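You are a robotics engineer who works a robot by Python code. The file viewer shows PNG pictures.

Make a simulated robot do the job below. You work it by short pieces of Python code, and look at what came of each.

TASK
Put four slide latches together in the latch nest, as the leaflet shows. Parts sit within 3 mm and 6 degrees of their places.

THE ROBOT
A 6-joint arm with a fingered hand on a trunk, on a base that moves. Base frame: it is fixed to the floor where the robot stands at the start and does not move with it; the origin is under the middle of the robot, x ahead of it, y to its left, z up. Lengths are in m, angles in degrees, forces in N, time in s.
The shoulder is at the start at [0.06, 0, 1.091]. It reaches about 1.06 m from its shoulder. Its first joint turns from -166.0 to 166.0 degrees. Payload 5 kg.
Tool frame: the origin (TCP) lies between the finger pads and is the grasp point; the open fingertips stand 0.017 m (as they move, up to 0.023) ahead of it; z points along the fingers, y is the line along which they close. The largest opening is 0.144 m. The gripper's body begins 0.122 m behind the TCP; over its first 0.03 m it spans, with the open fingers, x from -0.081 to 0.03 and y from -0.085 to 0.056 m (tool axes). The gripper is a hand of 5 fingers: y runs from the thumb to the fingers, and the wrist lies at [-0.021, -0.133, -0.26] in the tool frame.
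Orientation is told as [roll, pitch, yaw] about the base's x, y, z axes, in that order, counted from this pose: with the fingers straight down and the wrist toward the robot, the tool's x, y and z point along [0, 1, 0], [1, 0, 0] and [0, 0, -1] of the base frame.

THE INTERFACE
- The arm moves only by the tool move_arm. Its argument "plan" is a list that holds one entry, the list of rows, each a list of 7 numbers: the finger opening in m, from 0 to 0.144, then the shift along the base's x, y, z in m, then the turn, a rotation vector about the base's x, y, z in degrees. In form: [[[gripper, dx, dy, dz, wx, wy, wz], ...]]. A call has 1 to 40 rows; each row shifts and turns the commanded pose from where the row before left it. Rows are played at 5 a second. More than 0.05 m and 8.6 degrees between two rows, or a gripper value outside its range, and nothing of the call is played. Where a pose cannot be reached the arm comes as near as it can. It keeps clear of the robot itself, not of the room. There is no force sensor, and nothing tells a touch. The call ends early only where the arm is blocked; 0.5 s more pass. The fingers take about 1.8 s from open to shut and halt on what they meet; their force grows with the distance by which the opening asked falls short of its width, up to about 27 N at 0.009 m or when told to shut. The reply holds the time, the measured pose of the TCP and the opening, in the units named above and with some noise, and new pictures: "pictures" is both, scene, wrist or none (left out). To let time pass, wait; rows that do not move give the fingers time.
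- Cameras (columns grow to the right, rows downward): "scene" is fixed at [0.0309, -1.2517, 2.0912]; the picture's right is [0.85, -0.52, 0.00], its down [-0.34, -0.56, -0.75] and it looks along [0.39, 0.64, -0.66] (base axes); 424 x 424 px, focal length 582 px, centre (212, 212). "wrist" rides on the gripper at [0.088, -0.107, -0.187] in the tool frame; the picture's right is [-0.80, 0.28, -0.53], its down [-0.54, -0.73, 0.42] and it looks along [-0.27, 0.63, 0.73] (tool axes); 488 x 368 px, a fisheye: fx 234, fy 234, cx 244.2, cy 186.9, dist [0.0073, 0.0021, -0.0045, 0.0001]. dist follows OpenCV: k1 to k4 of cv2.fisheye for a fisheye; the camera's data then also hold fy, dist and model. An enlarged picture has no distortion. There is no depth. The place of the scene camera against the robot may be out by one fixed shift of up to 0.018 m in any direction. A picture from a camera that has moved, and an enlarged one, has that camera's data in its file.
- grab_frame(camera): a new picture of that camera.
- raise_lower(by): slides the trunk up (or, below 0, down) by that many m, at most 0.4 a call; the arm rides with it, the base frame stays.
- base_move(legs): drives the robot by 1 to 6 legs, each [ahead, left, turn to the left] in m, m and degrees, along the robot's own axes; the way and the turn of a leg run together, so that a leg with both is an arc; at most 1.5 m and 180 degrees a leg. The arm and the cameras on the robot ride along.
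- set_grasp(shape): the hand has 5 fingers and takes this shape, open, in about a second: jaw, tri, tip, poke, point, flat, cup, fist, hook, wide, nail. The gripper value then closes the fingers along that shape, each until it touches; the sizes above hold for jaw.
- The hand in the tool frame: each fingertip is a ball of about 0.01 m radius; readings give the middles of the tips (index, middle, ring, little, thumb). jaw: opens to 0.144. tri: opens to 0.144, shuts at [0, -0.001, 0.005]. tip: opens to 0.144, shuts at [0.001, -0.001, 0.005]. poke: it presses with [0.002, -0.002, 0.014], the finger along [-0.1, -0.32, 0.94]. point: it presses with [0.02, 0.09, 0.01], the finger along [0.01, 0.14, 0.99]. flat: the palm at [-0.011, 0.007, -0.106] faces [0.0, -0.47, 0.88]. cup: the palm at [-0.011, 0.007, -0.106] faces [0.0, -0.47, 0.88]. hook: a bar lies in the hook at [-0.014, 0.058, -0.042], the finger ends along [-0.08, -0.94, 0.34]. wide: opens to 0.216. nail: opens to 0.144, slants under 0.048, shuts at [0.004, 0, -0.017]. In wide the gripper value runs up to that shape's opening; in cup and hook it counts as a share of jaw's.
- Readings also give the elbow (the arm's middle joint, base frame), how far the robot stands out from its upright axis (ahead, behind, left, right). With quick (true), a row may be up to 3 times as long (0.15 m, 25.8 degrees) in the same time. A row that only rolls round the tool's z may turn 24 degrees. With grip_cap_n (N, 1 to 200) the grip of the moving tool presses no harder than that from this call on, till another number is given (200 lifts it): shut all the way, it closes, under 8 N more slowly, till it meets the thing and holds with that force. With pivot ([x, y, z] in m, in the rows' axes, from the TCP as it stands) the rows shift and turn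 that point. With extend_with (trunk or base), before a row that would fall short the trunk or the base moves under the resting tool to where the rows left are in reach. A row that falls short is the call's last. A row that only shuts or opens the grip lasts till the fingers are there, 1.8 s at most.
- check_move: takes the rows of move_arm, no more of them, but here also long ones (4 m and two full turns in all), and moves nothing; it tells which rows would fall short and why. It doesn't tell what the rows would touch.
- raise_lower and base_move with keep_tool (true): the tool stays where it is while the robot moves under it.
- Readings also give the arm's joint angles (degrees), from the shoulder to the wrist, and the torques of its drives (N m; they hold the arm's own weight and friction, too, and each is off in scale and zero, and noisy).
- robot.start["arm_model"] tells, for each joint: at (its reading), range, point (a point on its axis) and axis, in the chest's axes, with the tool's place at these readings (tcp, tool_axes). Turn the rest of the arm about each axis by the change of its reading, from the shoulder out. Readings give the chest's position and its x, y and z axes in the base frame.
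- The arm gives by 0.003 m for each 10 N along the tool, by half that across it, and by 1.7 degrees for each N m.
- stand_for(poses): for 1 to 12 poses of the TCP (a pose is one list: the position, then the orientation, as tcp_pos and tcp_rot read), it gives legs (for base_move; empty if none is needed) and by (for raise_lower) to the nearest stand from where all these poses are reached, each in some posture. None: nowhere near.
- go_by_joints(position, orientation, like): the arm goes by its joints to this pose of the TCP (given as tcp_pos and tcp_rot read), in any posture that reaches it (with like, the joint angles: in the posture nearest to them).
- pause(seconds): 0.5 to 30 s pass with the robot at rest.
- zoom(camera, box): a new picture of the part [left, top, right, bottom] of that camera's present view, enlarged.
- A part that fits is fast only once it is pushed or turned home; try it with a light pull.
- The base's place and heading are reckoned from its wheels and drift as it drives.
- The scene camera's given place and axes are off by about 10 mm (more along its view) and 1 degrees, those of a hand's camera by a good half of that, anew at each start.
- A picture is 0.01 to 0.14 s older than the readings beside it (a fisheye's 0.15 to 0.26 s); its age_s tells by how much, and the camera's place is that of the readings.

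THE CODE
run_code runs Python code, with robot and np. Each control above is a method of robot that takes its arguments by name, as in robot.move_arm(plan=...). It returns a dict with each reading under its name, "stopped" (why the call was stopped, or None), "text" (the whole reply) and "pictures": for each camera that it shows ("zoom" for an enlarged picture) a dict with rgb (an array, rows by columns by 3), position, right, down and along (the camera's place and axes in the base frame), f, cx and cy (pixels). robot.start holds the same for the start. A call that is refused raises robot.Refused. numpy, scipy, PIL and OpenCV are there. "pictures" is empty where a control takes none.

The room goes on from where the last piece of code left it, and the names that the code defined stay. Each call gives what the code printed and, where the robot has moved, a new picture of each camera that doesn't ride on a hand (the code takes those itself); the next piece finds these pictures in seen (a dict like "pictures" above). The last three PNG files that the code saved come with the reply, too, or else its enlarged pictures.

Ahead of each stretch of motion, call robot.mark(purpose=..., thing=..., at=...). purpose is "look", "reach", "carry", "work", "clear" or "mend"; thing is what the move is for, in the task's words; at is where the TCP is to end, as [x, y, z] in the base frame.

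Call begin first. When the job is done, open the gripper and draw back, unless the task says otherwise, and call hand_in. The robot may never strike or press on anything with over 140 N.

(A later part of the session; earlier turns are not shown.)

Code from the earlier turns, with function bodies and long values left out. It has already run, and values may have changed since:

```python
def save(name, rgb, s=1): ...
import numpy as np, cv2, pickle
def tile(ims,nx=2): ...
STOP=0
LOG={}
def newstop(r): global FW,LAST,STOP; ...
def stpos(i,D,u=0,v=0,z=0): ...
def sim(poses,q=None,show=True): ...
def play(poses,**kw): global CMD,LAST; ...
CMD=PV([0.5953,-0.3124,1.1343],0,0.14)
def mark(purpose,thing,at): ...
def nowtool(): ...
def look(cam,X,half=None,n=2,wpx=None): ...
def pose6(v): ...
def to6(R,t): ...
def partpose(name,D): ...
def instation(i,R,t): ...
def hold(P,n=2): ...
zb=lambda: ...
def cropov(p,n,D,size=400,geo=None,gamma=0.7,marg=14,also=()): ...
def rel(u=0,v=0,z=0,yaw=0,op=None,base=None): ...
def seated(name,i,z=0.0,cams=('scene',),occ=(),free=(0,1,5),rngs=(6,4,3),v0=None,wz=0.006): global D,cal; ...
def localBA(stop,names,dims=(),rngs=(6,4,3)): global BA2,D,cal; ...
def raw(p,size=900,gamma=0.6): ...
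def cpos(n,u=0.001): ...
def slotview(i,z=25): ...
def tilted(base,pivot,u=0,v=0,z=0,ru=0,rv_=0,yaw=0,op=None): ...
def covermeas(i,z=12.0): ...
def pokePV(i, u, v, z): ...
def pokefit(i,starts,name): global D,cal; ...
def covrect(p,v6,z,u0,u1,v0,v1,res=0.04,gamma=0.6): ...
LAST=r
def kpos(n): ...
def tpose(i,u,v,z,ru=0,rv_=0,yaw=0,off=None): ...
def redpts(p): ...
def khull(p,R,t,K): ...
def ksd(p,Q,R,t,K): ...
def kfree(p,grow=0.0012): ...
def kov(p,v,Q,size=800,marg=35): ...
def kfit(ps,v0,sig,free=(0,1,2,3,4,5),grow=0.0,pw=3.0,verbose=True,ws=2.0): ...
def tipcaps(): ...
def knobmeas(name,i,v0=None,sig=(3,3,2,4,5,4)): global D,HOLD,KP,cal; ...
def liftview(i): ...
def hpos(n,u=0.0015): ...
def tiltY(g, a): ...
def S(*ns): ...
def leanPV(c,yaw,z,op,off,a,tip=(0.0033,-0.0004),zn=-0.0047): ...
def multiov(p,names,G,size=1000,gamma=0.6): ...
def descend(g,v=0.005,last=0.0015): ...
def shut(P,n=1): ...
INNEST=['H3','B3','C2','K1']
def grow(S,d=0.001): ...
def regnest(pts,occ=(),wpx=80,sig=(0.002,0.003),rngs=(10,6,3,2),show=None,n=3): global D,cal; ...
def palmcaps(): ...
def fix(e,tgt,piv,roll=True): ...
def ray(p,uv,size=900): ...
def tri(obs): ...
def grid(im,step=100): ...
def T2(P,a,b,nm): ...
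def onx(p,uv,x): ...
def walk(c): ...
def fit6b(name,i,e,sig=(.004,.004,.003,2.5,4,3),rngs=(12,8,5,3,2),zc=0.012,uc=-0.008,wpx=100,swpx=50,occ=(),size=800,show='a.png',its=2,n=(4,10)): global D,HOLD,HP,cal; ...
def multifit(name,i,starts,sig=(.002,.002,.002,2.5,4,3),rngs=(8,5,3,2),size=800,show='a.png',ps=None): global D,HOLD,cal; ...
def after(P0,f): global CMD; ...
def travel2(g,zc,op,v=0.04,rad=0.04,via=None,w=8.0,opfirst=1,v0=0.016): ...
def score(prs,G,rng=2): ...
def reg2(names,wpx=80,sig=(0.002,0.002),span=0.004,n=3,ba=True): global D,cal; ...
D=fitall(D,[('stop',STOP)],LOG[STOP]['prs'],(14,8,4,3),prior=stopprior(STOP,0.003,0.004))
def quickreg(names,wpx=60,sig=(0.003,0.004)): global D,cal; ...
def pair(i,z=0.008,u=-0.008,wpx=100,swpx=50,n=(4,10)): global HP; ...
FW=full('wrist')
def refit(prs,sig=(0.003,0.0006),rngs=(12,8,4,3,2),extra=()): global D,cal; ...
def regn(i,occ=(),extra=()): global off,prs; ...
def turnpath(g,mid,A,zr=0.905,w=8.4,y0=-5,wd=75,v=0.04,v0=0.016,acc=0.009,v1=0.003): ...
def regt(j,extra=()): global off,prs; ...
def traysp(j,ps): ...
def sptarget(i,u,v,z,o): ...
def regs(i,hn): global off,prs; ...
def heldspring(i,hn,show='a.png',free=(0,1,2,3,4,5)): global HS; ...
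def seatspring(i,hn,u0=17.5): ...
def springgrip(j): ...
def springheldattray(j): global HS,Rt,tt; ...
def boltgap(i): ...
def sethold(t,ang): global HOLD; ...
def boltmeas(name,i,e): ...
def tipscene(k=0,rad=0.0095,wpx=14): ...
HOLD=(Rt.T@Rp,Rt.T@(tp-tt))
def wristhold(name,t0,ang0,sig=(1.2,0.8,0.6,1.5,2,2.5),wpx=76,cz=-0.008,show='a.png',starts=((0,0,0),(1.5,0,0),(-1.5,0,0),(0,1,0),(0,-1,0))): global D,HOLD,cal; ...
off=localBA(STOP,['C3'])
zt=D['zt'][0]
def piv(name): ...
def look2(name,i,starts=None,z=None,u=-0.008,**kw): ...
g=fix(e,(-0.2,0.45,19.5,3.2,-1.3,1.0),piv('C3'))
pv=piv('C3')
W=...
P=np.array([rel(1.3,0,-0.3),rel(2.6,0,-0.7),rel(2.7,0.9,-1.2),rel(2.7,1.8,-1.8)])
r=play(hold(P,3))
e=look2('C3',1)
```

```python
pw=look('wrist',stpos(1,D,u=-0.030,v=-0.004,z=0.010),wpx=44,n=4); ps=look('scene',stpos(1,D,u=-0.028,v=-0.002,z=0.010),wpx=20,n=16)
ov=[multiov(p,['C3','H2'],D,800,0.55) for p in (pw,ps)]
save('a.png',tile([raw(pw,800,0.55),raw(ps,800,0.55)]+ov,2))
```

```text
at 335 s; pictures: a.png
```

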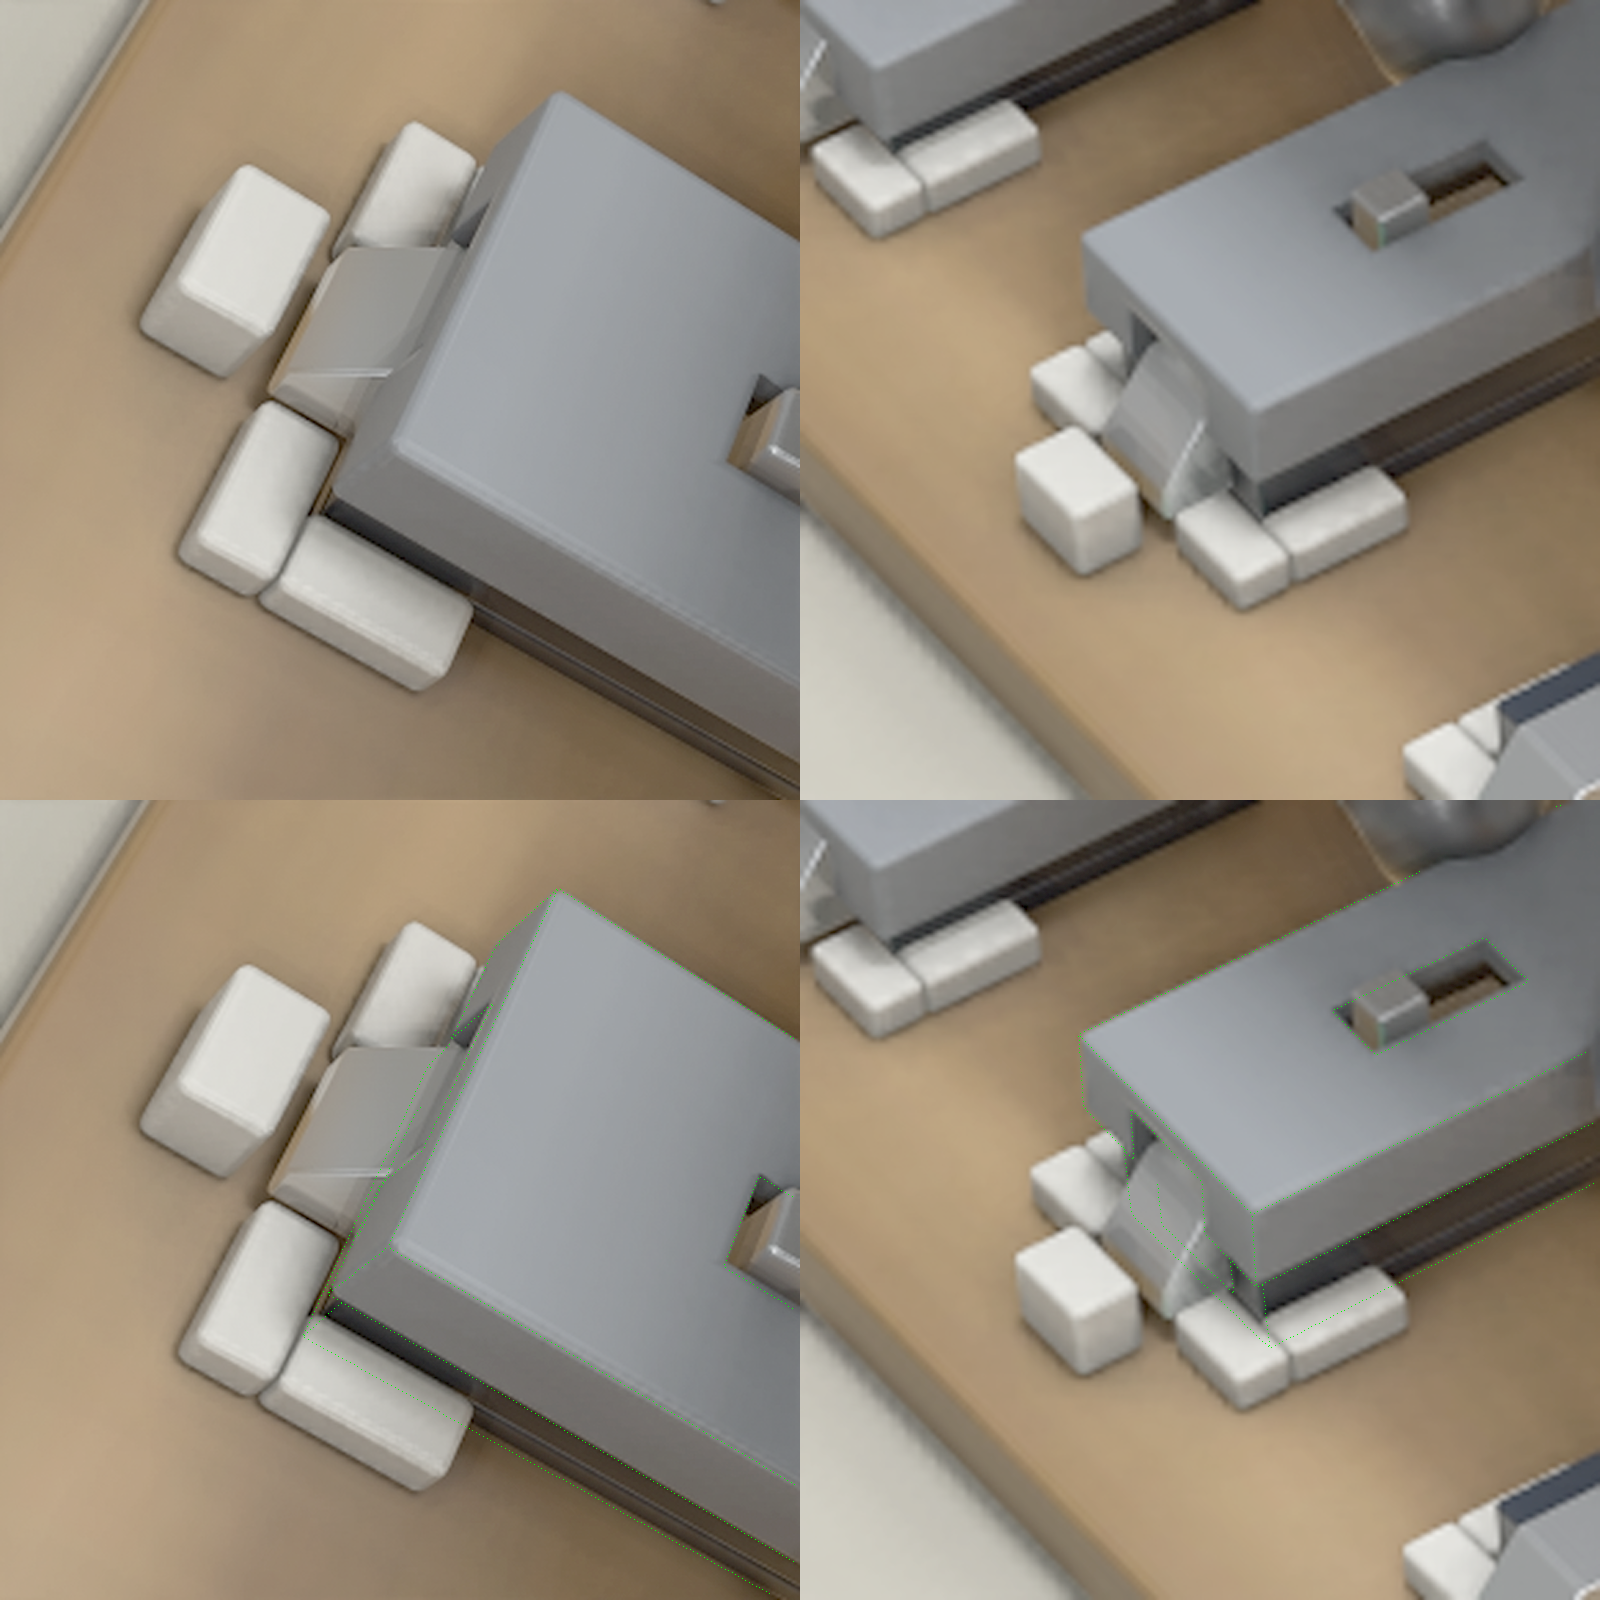

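```python
pv=piv('C3')
P=np.array([tilted(CMD,pv,-0.7,0.1,-0.4,0,-0.3),tilted(CMD,pv,-1.4,0.2,-1.0,-0.2,-0.5),tilted(CMD,pv,-1.6,0.2,-2.0,-0.3,-0.5)]); P[:,6]=0
mark('work','cover',P[-1]); r=play(hold(P,3)); newstop(r)
e=look2('C3',1,starts=[(0,0,1,0,1,0),(0,0,1,-2,0,0),(0,0,0,0,-2,0),(0,0,2,0,2,0)]); print(np.round(e,2))
def corners(e): 
    R,t=pose6(e); return {k:round(float((t+R@np.array([a,b,0]))[2]),1) for k,a,b in (('FN',-33,-14),('FF',-33,14),('RN',33,-14),('RF',33,14))}
print(corners(e))
```

```text
t 336.6 tcp-cmd mm [ 2.3  1.1 -1.4] rot [-0.2 -0.1 -0.3] open 0.028 tips [0.003, 0.0239, -0.0164] [0.003, -0.0248, -0.0177]
stop 130 tcp [0.5759, -0.0028, 0.8643] [-0.7, -2.7, 95.2] open 0.028 cam in tool [  86.0916 -108.6108 -189.5915]
score 0.48 stopcorr [-1.1  1.3  0.3 -2.1  0.4 -0.3] true-cmd [ 2.4   0.75  0.87 -0.06 -0.12 -0.38]
expected [0.21 0.79 9.93 2.74 0.12 0.4 ]
1.32 [ 0.49  0.82  9.52  2.8  -1.24  0.6 ]
1.32 [ 0.49  0.81  9.52  2.8  -1.24  0.6 ]
1.32 [ 0.49  0.82  9.52  2.8  -1.24  0.6 ]
1.32 [ 0.49  0.81  9.53  2.79 -1.24  0.6 ]
in tool [16.9  1.1 -3.6]
[ 0.49  0.82  9.52  2.8  -1.24  0.6 ]
{'FN': 8.1, 'FF': 9.5, 'RN': 9.5, 'RF': 10.9}
at 337 s; pictures: scene, a.png
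```

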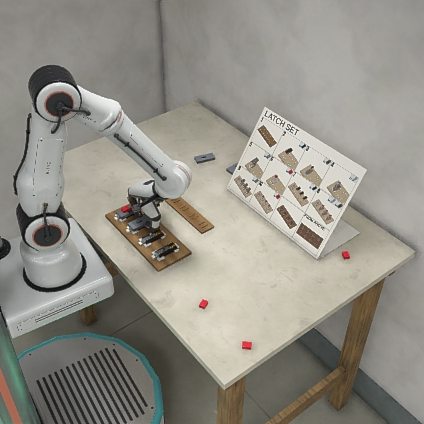

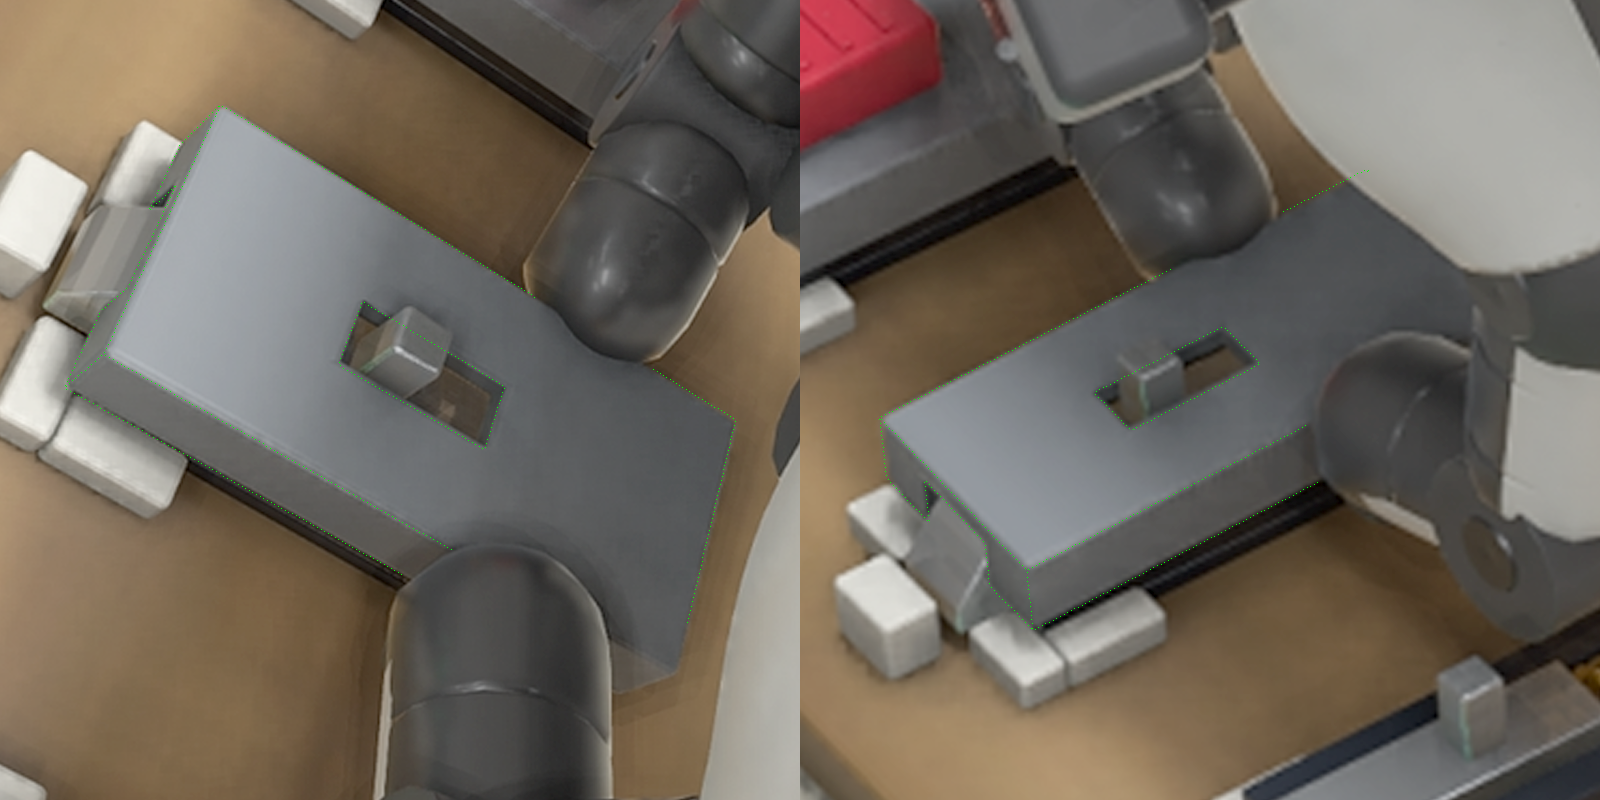

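```python
pv=piv('C3'); B0=CMD.copy()
P=np.array([tilted(B0,pv,0,0,-1.2,-0.1,0.5),tilted(B0,pv,0,-0.1,-3.0,-0.2,0.9),tilted(B0,pv,0.1,-0.2,-5.0,-0.2,1.0),tilted(B0,pv,0.2,-0.2,-7.0,-0.2,1.0)]); P[:,6]=0
q0=np.array(LAST['joint_torques']) if 'joint_torques' in LAST else None
print([k for k in LAST])
mark('work','cover',P[-1]); r=play(hold(P,3),grip_cap_n=20); newstop(r)
print([l for l in r['text'].split('\n') if 'torq' in l])
e=look2('C3',1,starts=[(0,0,1,0,1,0),(0,0,2,-2,0,0),(0,0,3,-3,0,0),(0,0,1,-3,0,0)]); print(np.round(e,2),corners(e))
```

```text
['stopped', 'text', 'time_s', 'tcp_pos', 'tcp_rot', 'opening', 'shape', 'fingertips', 'joint angles', 'joint torques', 'elbow', "joints allow a turn about the tool's z of", 'trunk travel left (down, up)', 'robot x, y, heading', 'stands out', 'chest position', 'chest axes', 'pictures']
t 338.1 tcp-cmd mm [2.  2.3 3.2] rot [-0.3  0.2 -0.3] open 0.0287 tips [0.0044, 0.0236, -0.0173] [0.0025, -0.0238, -0.0192]
stop 131 tcp [0.5758, -0.0018, 0.8616] [0.2, -2.2, 95.2] open 0.0287 cam in tool [  87.3192 -107.6739 -187.8684]
['joint torques: [-0.13, -12.87, -0.31, -7.55, 0.91, 1.09, -0.29]']
score 0.57 stopcorr [ 0.5 -0.8  1.2 -1.8  2.4  1.1] true-cmd [ 2.44  1.07  4.78 -0.1   0.06 -0.41]
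expected [ 0.76  0.94  6.41  2.44 -0.28  0.55]
1.34 [ 0.51  0.35  8.09  0.62 -0.05  1.13]
1.34 [ 0.5   0.35  8.1   0.62 -0.04  1.13]
1.34 [ 0.5   0.34  8.1   0.61 -0.04  1.13]
1.34 [ 0.51  0.35  8.09  0.63 -0.04  1.13]
in tool [17.1  0.6 -5.3]
[ 0.51  0.35  8.09  0.62 -0.05  1.13] {'FN': 7.9, 'FF': 8.2, 'RN': 8.0, 'RF': 8.3}
at 338 s; pictures: scene, a.png
```

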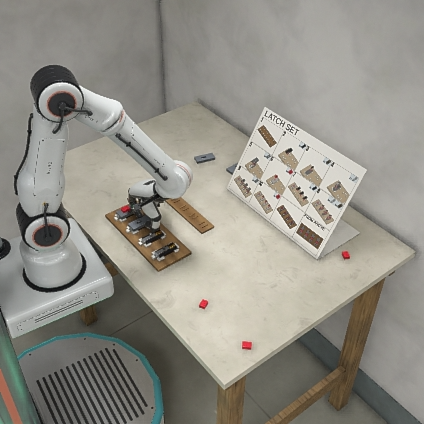

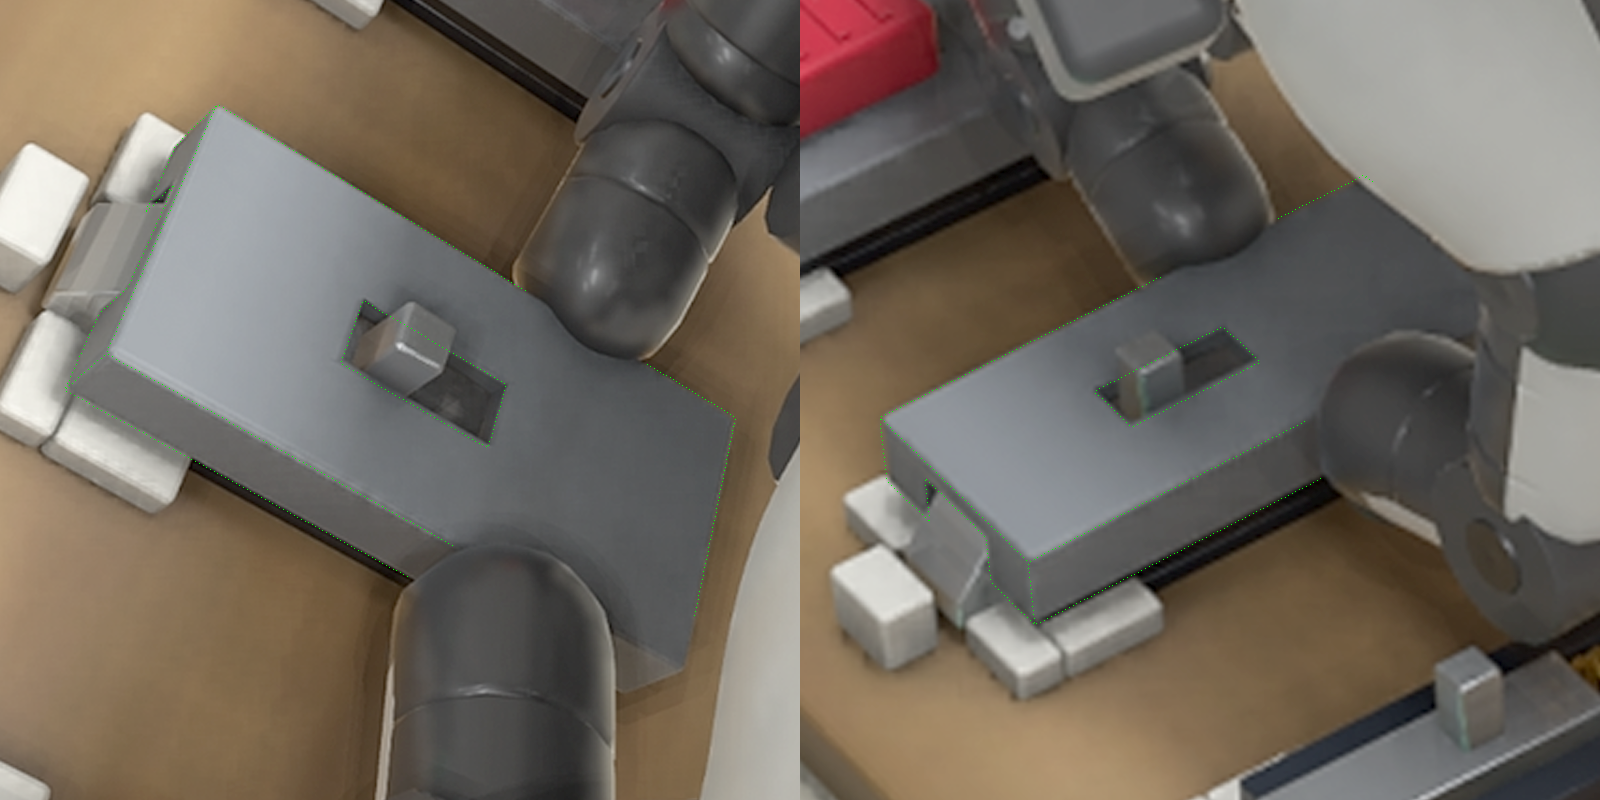

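```python
for s in (128,129,130,131): print(s,LOG[s]['r']['joint torques'],LOG[s]['r']['fingertips'][0],LOG[s]['r']['fingertips'][4])
B1_=CMD.copy()
P=np.array([rel(0,0,-1.6),rel(0,0,-1.8),rel(0,0,1.5),rel(-0.1,0.1,5.0),rel(-0.2,0.1,7.3)]); P[:,6]=0
mark('work','cover',P[-1]); r=play(hold(P,3)); newstop(r); print(r['joint torques'])
e=look2('C3',1,starts=[(0,0,-1,0,0,0),(0,0,-1.5,2,0,0),(0,0,0,2,0,0),(0,0,-2,0,0,0)]); print(np.round(e,2),corners(e))
pw,ps=liftview(1)
save('b.png',tile([raw(pw,800,0.55),raw(ps,800,0.55)],2))
```

```text
128 [0.88, -16.57, -0.24, -10.13, 1.35, 2.02, -0.03] [0.003, 0.0239, -0.0164] [0.003, -0.0248, -0.0177]
129 [1.0, -16.16, -0.17, -10.31, 1.4, 2.08, -0.09] [0.003, 0.0239, -0.0164] [0.003, -0.0248, -0.0177]
130 [0.78, -16.07, -0.02, -10.14, 1.38, 2.12, -0.06] [0.003, 0.0239, -0.0164] [0.003, -0.0248, -0.0177]
131 [-0.13, -12.87, -0.31, -7.55, 0.91, 1.09, -0.29] [0.0044, 0.0236, -0.0173] [0.0025, -0.0238, -0.0192]
t 339.8 tcp-cmd mm [1.5 1.9 0.6] rot [-0.3  0.1 -0.3] open 0.027 tips [0.0044, 0.0236, -0.0173] [0.0029, -0.0233, -0.0185]
stop 132 tcp [0.5751, -0.0021, 0.8663] [0.2, -2.3, 95.2] open 0.027 cam in tool [  86.5351 -107.689  -186.2711]
[0.28, -15.9, -0.08, -9.91, 1.8, 2.69, -0.07]
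score 0.58 stopcorr [ 0.6  0.1  1.  -1.1  1.   2.2] true-cmd [ 2.35  1.64  0.21 -0.02 -0.   -0.3 ]
expected [ 0.29  0.99 10.84  0.68  0.03  1.23]
1.37 [ 0.24  0.35 10.29 -0.68 -0.21  1.11]
1.37 [ 0.24  0.34 10.29 -0.68 -0.22  1.11]
1.37 [ 0.24  0.34 10.29 -0.69 -0.22  1.11]
1.37 [ 0.24  0.34 10.3  -0.68 -0.22  1.1 ]
in tool [17.1 -0.1 -4.7]
[ 0.24  0.35 10.29 -0.68 -0.21  1.11] {'FN': 10.3, 'FF': 10.0, 'RN': 10.6, 'RF': 10.2}
w cover far top [(17.4, 0.49)] cover near bottom [(-14.8, 1.06), (-15.3, 1.12)] housing bottom [(-10.1, 0.8), (-11.65, 0.33)]
s cover far top [(17.75, 0.38)] cover near bottom [(-13.7, 0.43), (-16.7, 0.58), (-19.0, 0.18)] housing bottom [(-8.35, 0.19), (-9.05, 0.13), (-10.5, 0.17)]
at 340 s; pictures: scene, a.png, b.png
```

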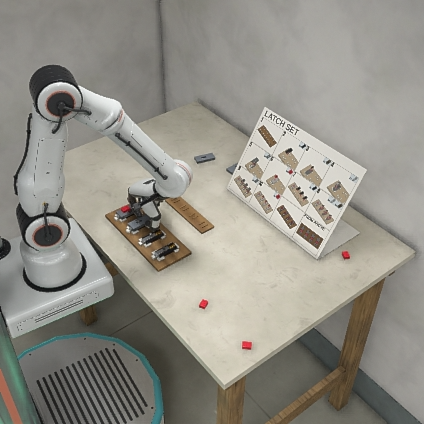

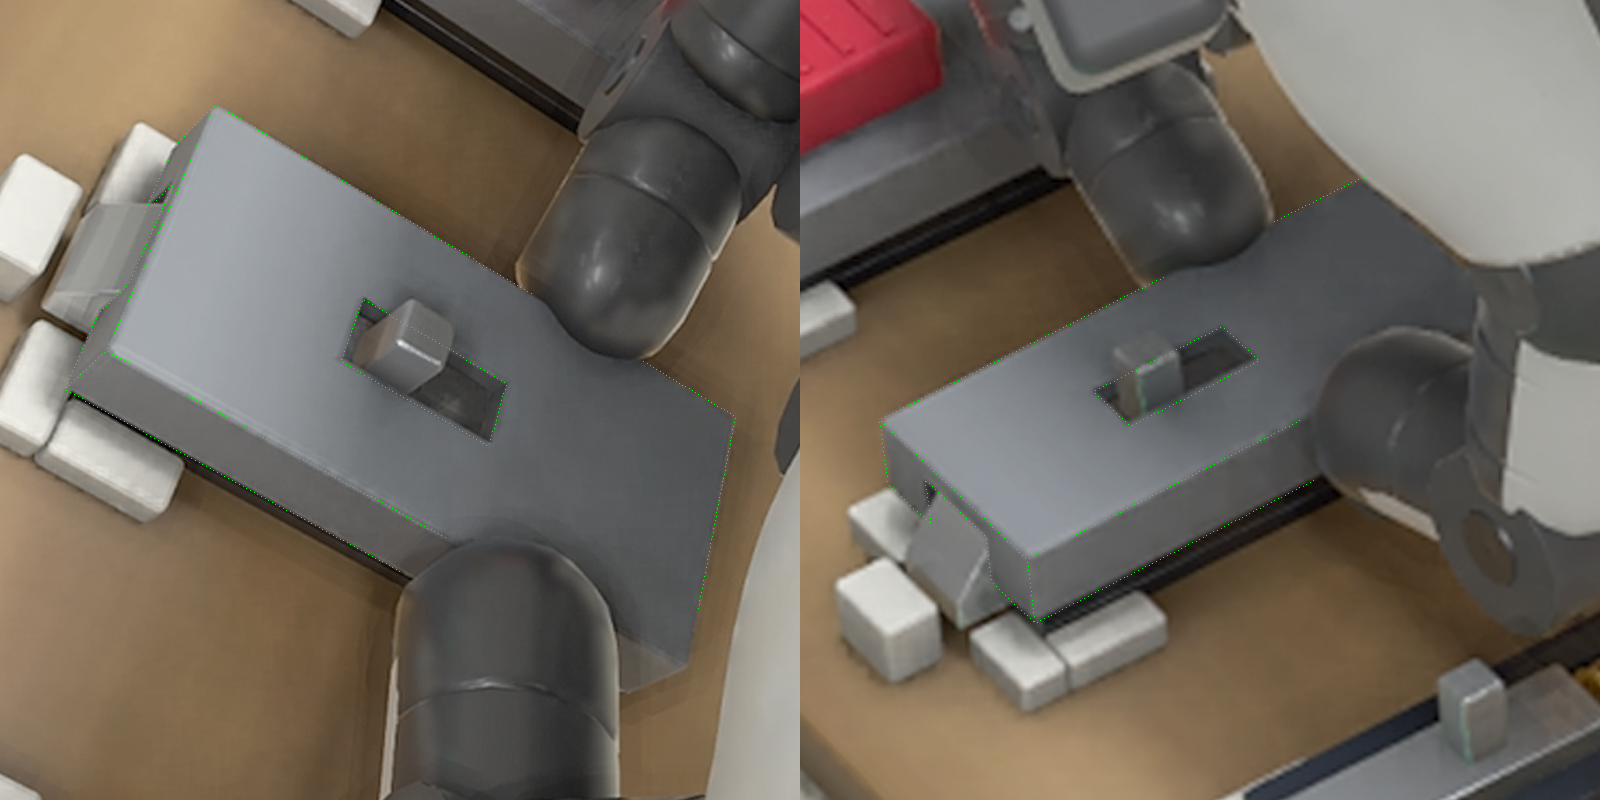

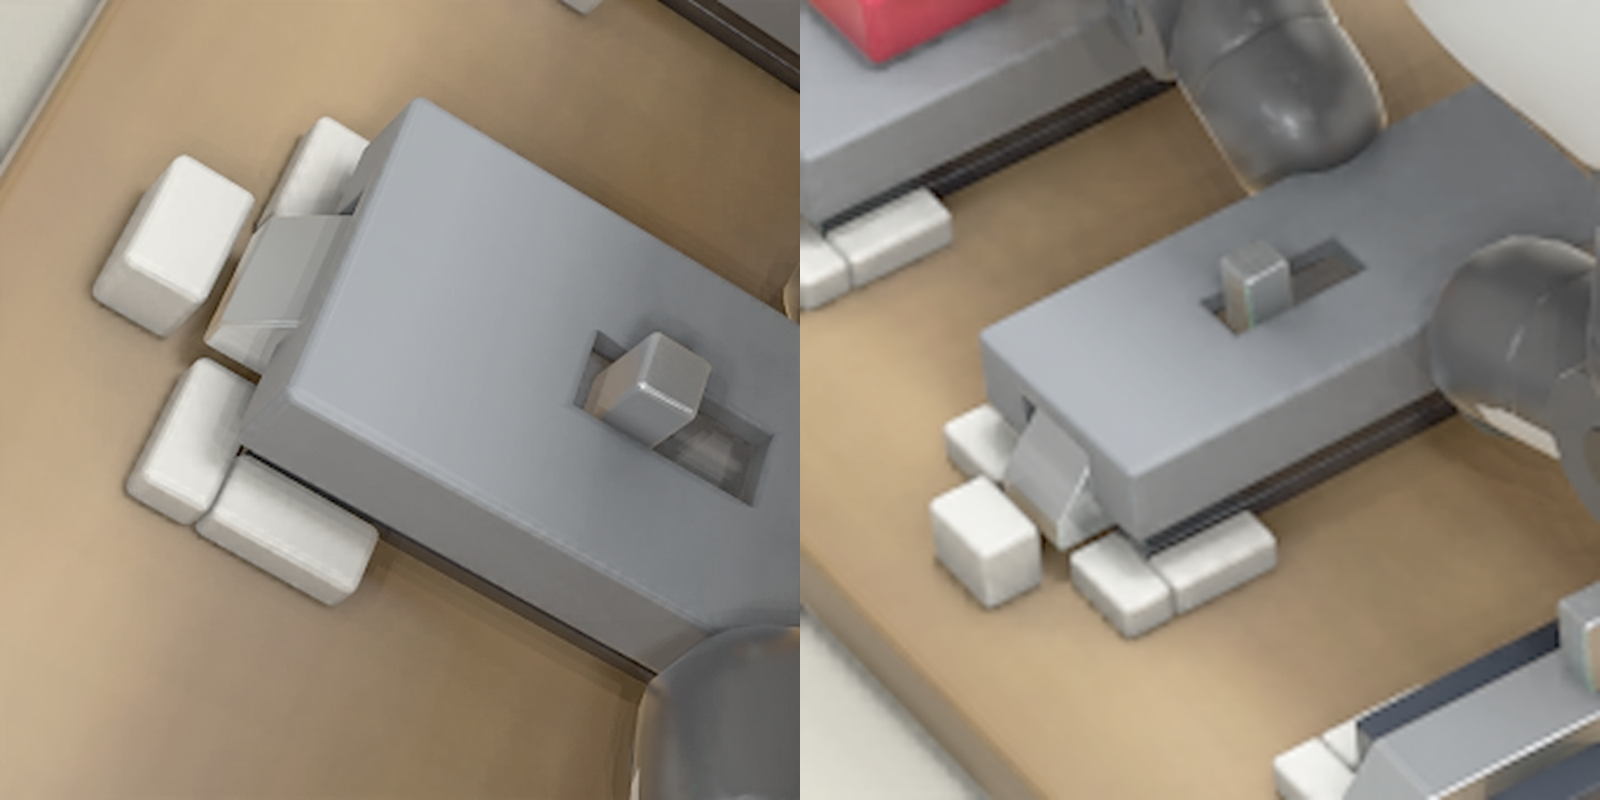

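```python
P0=np.array([rel(0,0,-1.2,op=0),rel(0,0,-2.1,op=0),rel(0,-0.3,-2.1,op=0.030),rel(0,-0.7,-1.6,op=0.030)])
g=leanPV(cpos('C1',0.013),D['@C1'][2]+90,zt+0.012,0.040,np.array([0.001,0.001,0,0,0,-0.1,0]),2)
def nxt():
    P=travel2(g,zb()+0.045,0.040,v=0.04,rad=0.02,opfirst=3,v0=0.004); return P
P=after(P0,nxt); Q,err=sim(P)
print(np.round(P[:12],4))
```

```text
rows 22 ikerr 0.0 max step [3. 5. 8. 2. 2. 5.] end q [ -13.   55.   61.   23.   68. -106.] min [ -13.    4.   60.   21.   66. -157.] max [   9.   55.  137.   30.   72. -105.]
[[ 0.5736 -0.004   0.8645  0.4562 -2.3896 95.4959  0.    ]
 [ 0.5736 -0.004   0.8636  0.4562 -2.3896 95.4959  0.    ]
 [ 0.5736 -0.0043  0.8636  0.4562 -2.3896 95.4959  0.03  ]
 [ 0.5737 -0.0047  0.8641  0.4562 -2.3896 95.4959  0.03  ]
 [ 0.5737 -0.0047  0.8705  0.4562 -2.3896 95.4959  0.03  ]
 [ 0.5737 -0.0047  0.8854  0.4562 -2.3896 95.4959  0.03  ]
 [ 0.5832  0.0008  0.9041  0.4972 -2.3261 95.0843  0.03  ]
 [ 0.6109  0.0165  0.9054  0.6157 -2.1426 93.8962  0.035 ]
 [ 0.6443  0.0355  0.9054  0.7592 -1.9206 92.4581  0.04  ]
 [ 0.6782  0.0548  0.9054  0.9043 -1.696  91.0036  0.04  ]
 [ 0.712   0.074   0.9054  1.0493 -1.4715 89.5492  0.04  ]
 [ 0.7458  0.0933  0.9054  1.1944 -1.2469 88.0948  0.04  ]]
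at 340 s; pictures: none, as the robot has not moved
```

```python
P0=np.array([rel(0,-0.1,-1.1,op=0),rel(0,-0.3,-1.9,op=0),rel(0,-0.3,-1.9,op=0.031),rel(0,-0.8,-0.6,op=0.031)])
mark('clear','cover',P0[-1]); r=play(P0)
P=hold(travel2(g,zb()+0.045,0.040,v=0.04,rad=0.02,opfirst=3,v0=0.006),3)
mark('reach','cover',g); r=play(P,grip_cap_n=10); newstop(r)
D['#C3']=np.r_[stpos(1,D,0.0003,0.0003,0.0081),0,0,D['@N'][2]+1.1]; INNEST.append('C3')
prs,off=reg2(['C1'],wpx=110)
ps=seated('C3',1,occ=[],v0=D['#C3'].copy(),free=(0,1,2,5),wz=0.005)
save('a.png',tile([cropov(prs[0][0],'C1',D,800,marg=90),cropov(ps[0],'C3',D,800,marg=60)],2))
save('b.png',FW['rgb'],2)
```

```text
t 340.9 tcp-cmd mm [ 2.4  0.8 -0.8] rot [-0.3  0.1 -0.3] open 0.0294 tips [0.0038, 0.0257, -0.0159] [0.0031, -0.0275, -0.0176]
t 345.8 tcp-cmd mm [ 1.5  0.6 -0.9] rot [ 0.1  0.2 -0. ] open 0.0399 tips [0.0013, 0.03, -0.016] [0.0026, -0.0319, -0.0177]
stop 133 tcp [0.9352, 0.2007, 0.8601] [2.1, 0.2, 80.0] open 0.0399 cam in tool [  86.549  -106.901  -189.0835]
scores [0.82, 0.82, 0.68, 0.57, 0.4, 0.36, 0.36, 0.36, 0.33]
stopcorr [ 0.3  0.5  0.  -6.7 -0.3  9.3] true-cmd [2.37 0.5  0.19 0.04 0.48 0.24]
C3/s:190/191:0.23
C3 in station [0.66 0.18 8.1  0.   0.   0.62]
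at 346 s; pictures: scene, a.png, b.png
```

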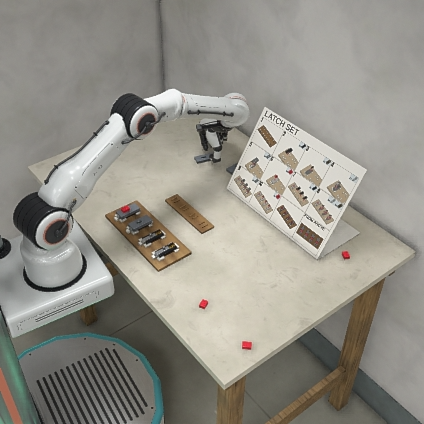

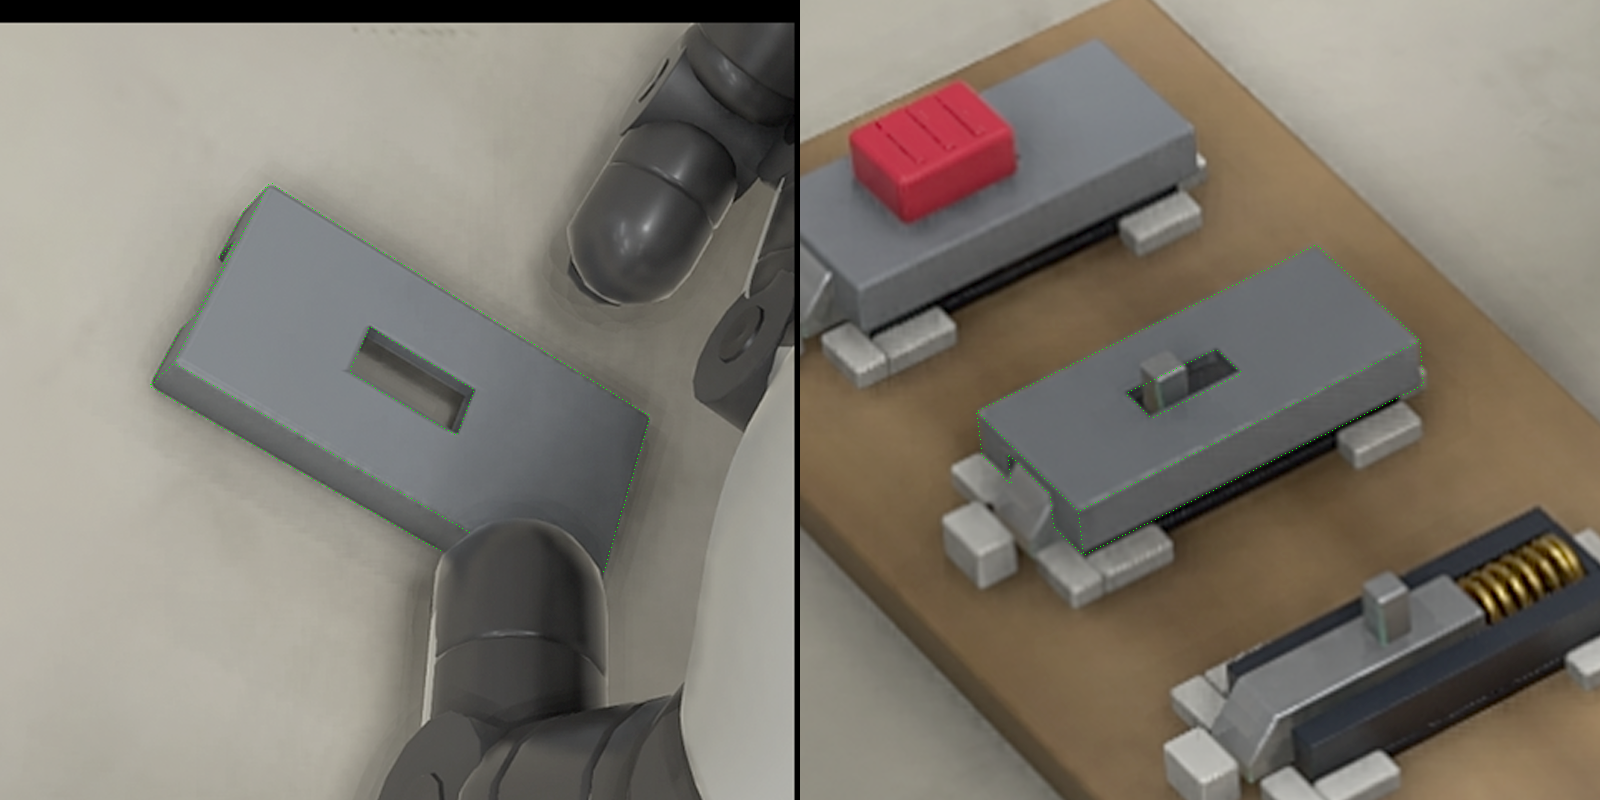

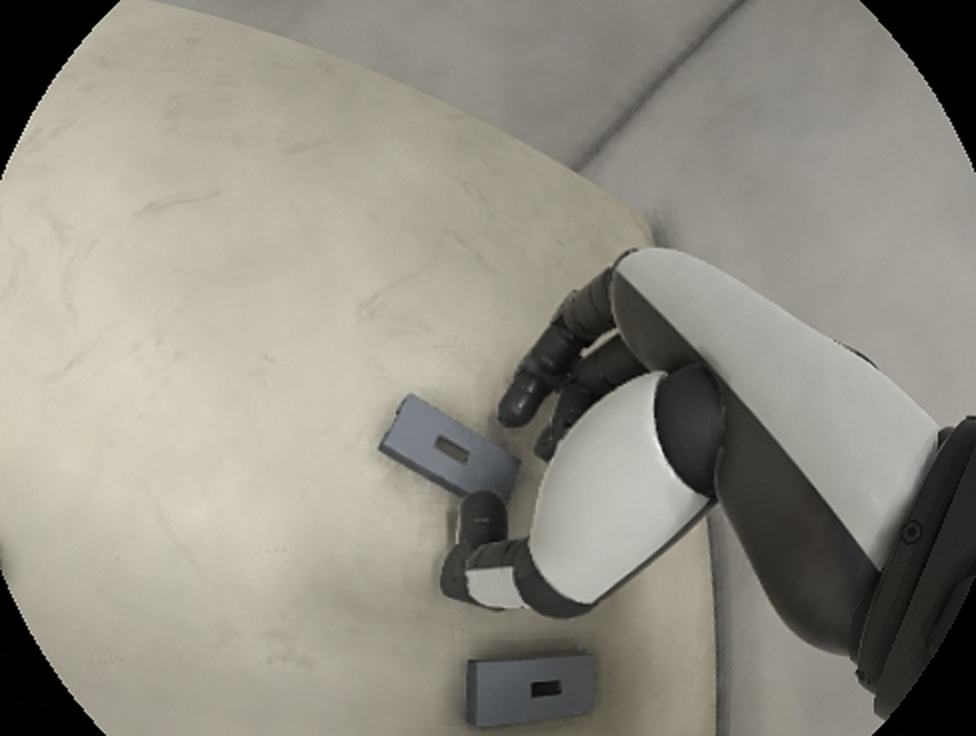

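```python
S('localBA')
prs,off=reg2(['C1','C4'],wpx=100)
save('a.png',tile([cropov(prs[0][0],'C1',D,700,marg=60),cropov(prs[1][0],'C4',D,700,marg=60)],2))
pl=look('scene',np.array([0.97,0.03,0.95]),wpx=110,n=4); save('b.png',raw(pl,1100,0.8)); print(pl['rgb'].shape)
```

```text
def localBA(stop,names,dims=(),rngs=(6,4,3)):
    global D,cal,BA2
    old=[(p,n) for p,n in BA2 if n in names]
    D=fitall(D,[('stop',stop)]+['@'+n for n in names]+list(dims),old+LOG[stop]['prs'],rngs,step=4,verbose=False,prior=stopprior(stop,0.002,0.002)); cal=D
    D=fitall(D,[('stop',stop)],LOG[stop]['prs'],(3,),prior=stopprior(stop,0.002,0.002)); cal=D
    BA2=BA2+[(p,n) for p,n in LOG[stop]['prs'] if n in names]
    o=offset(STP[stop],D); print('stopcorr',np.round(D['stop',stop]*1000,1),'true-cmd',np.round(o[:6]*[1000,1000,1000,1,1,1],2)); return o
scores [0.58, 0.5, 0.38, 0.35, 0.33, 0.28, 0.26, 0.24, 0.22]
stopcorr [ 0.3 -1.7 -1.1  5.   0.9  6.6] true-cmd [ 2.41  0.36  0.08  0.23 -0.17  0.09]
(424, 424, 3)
at 346 s; pictures: a.png, b.png
```

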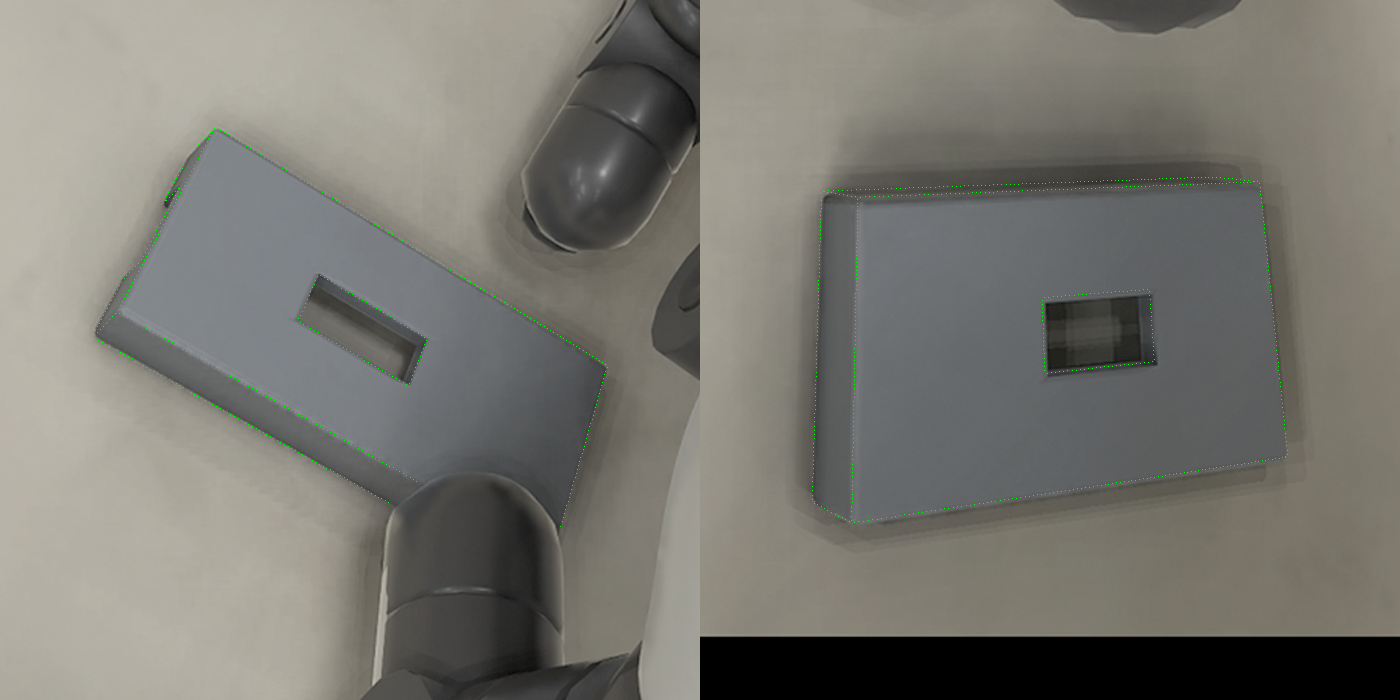

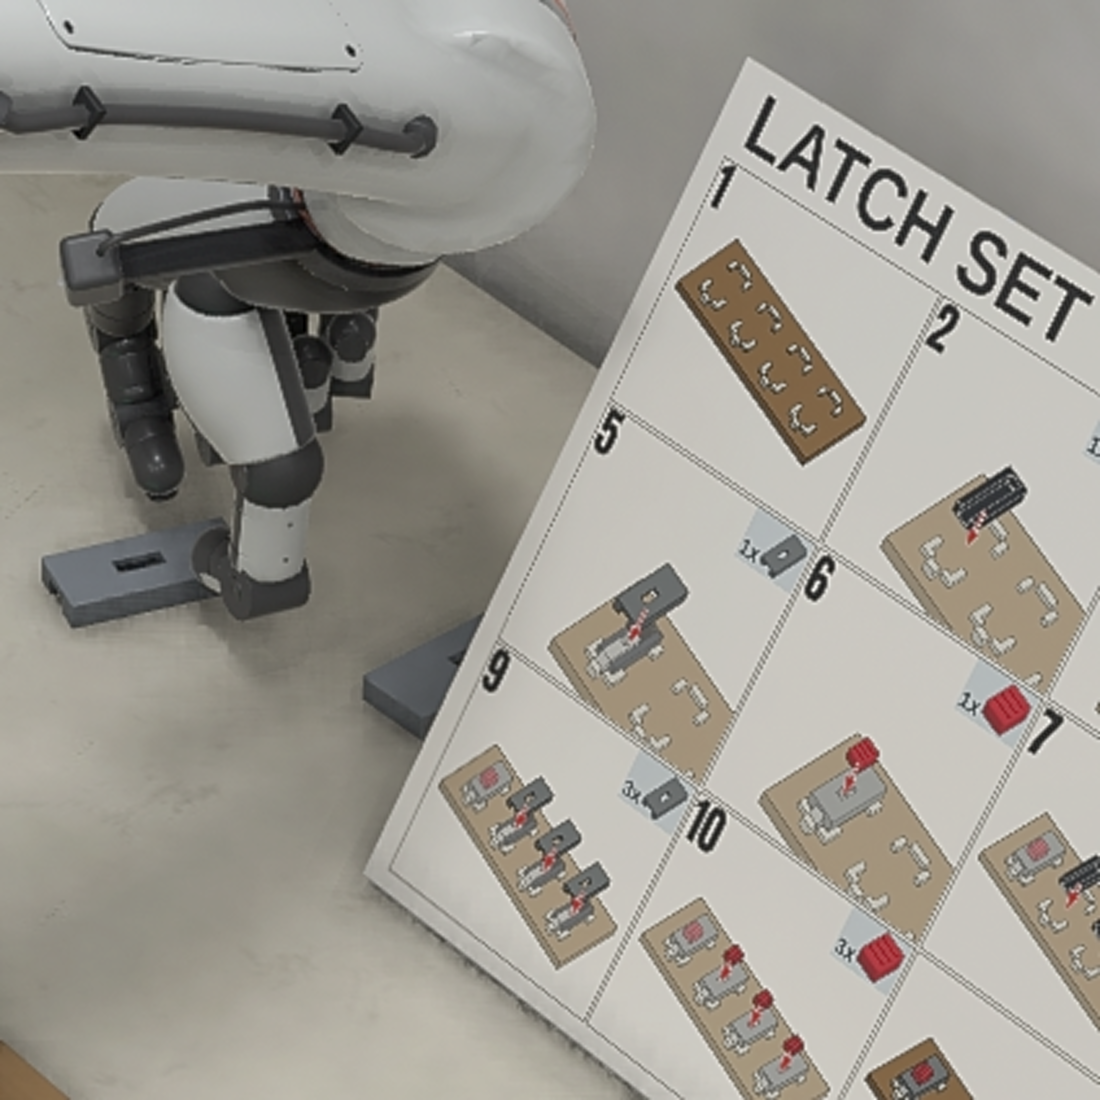

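```python
o=localBA(STOP,['C4'])
cs=[(0.905,0.02,zt),(0.955,-0.395,zt),(1.05,0.035,1.11),(1.10,-0.388,1.11),(1.09,-0.38,zt)]
LP=[look('scene',np.array(c),wpx=36,n=3) for c in cs]
ims=[]
for p in LP:
    im=raw(p,530,0.9).copy()
    for k in range(0,530,50): im[k,::5]=(0,255,0); im[::5,k]=(0,255,0)
    ims.append(im)
save('a.png',tile(ims,3)); print([p['rgb'].shape for p in LP], D['@C4'])
```

```text
C1/w:311/328:0.27 C4/w:318/329:0.42
stopcorr [ 0.2 -1.8 -1.7  6.  -0.9  8.3] true-cmd [ 2.52  0.6  -0.28  0.13 -0.24  0.18]
[(424, 424, 3), (424, 424, 3), (424, 424, 3), (424, 424, 3), (424, 424, 3)] [  0.984    0.0964 188.7488]
at 346 s; pictures: a.png
```

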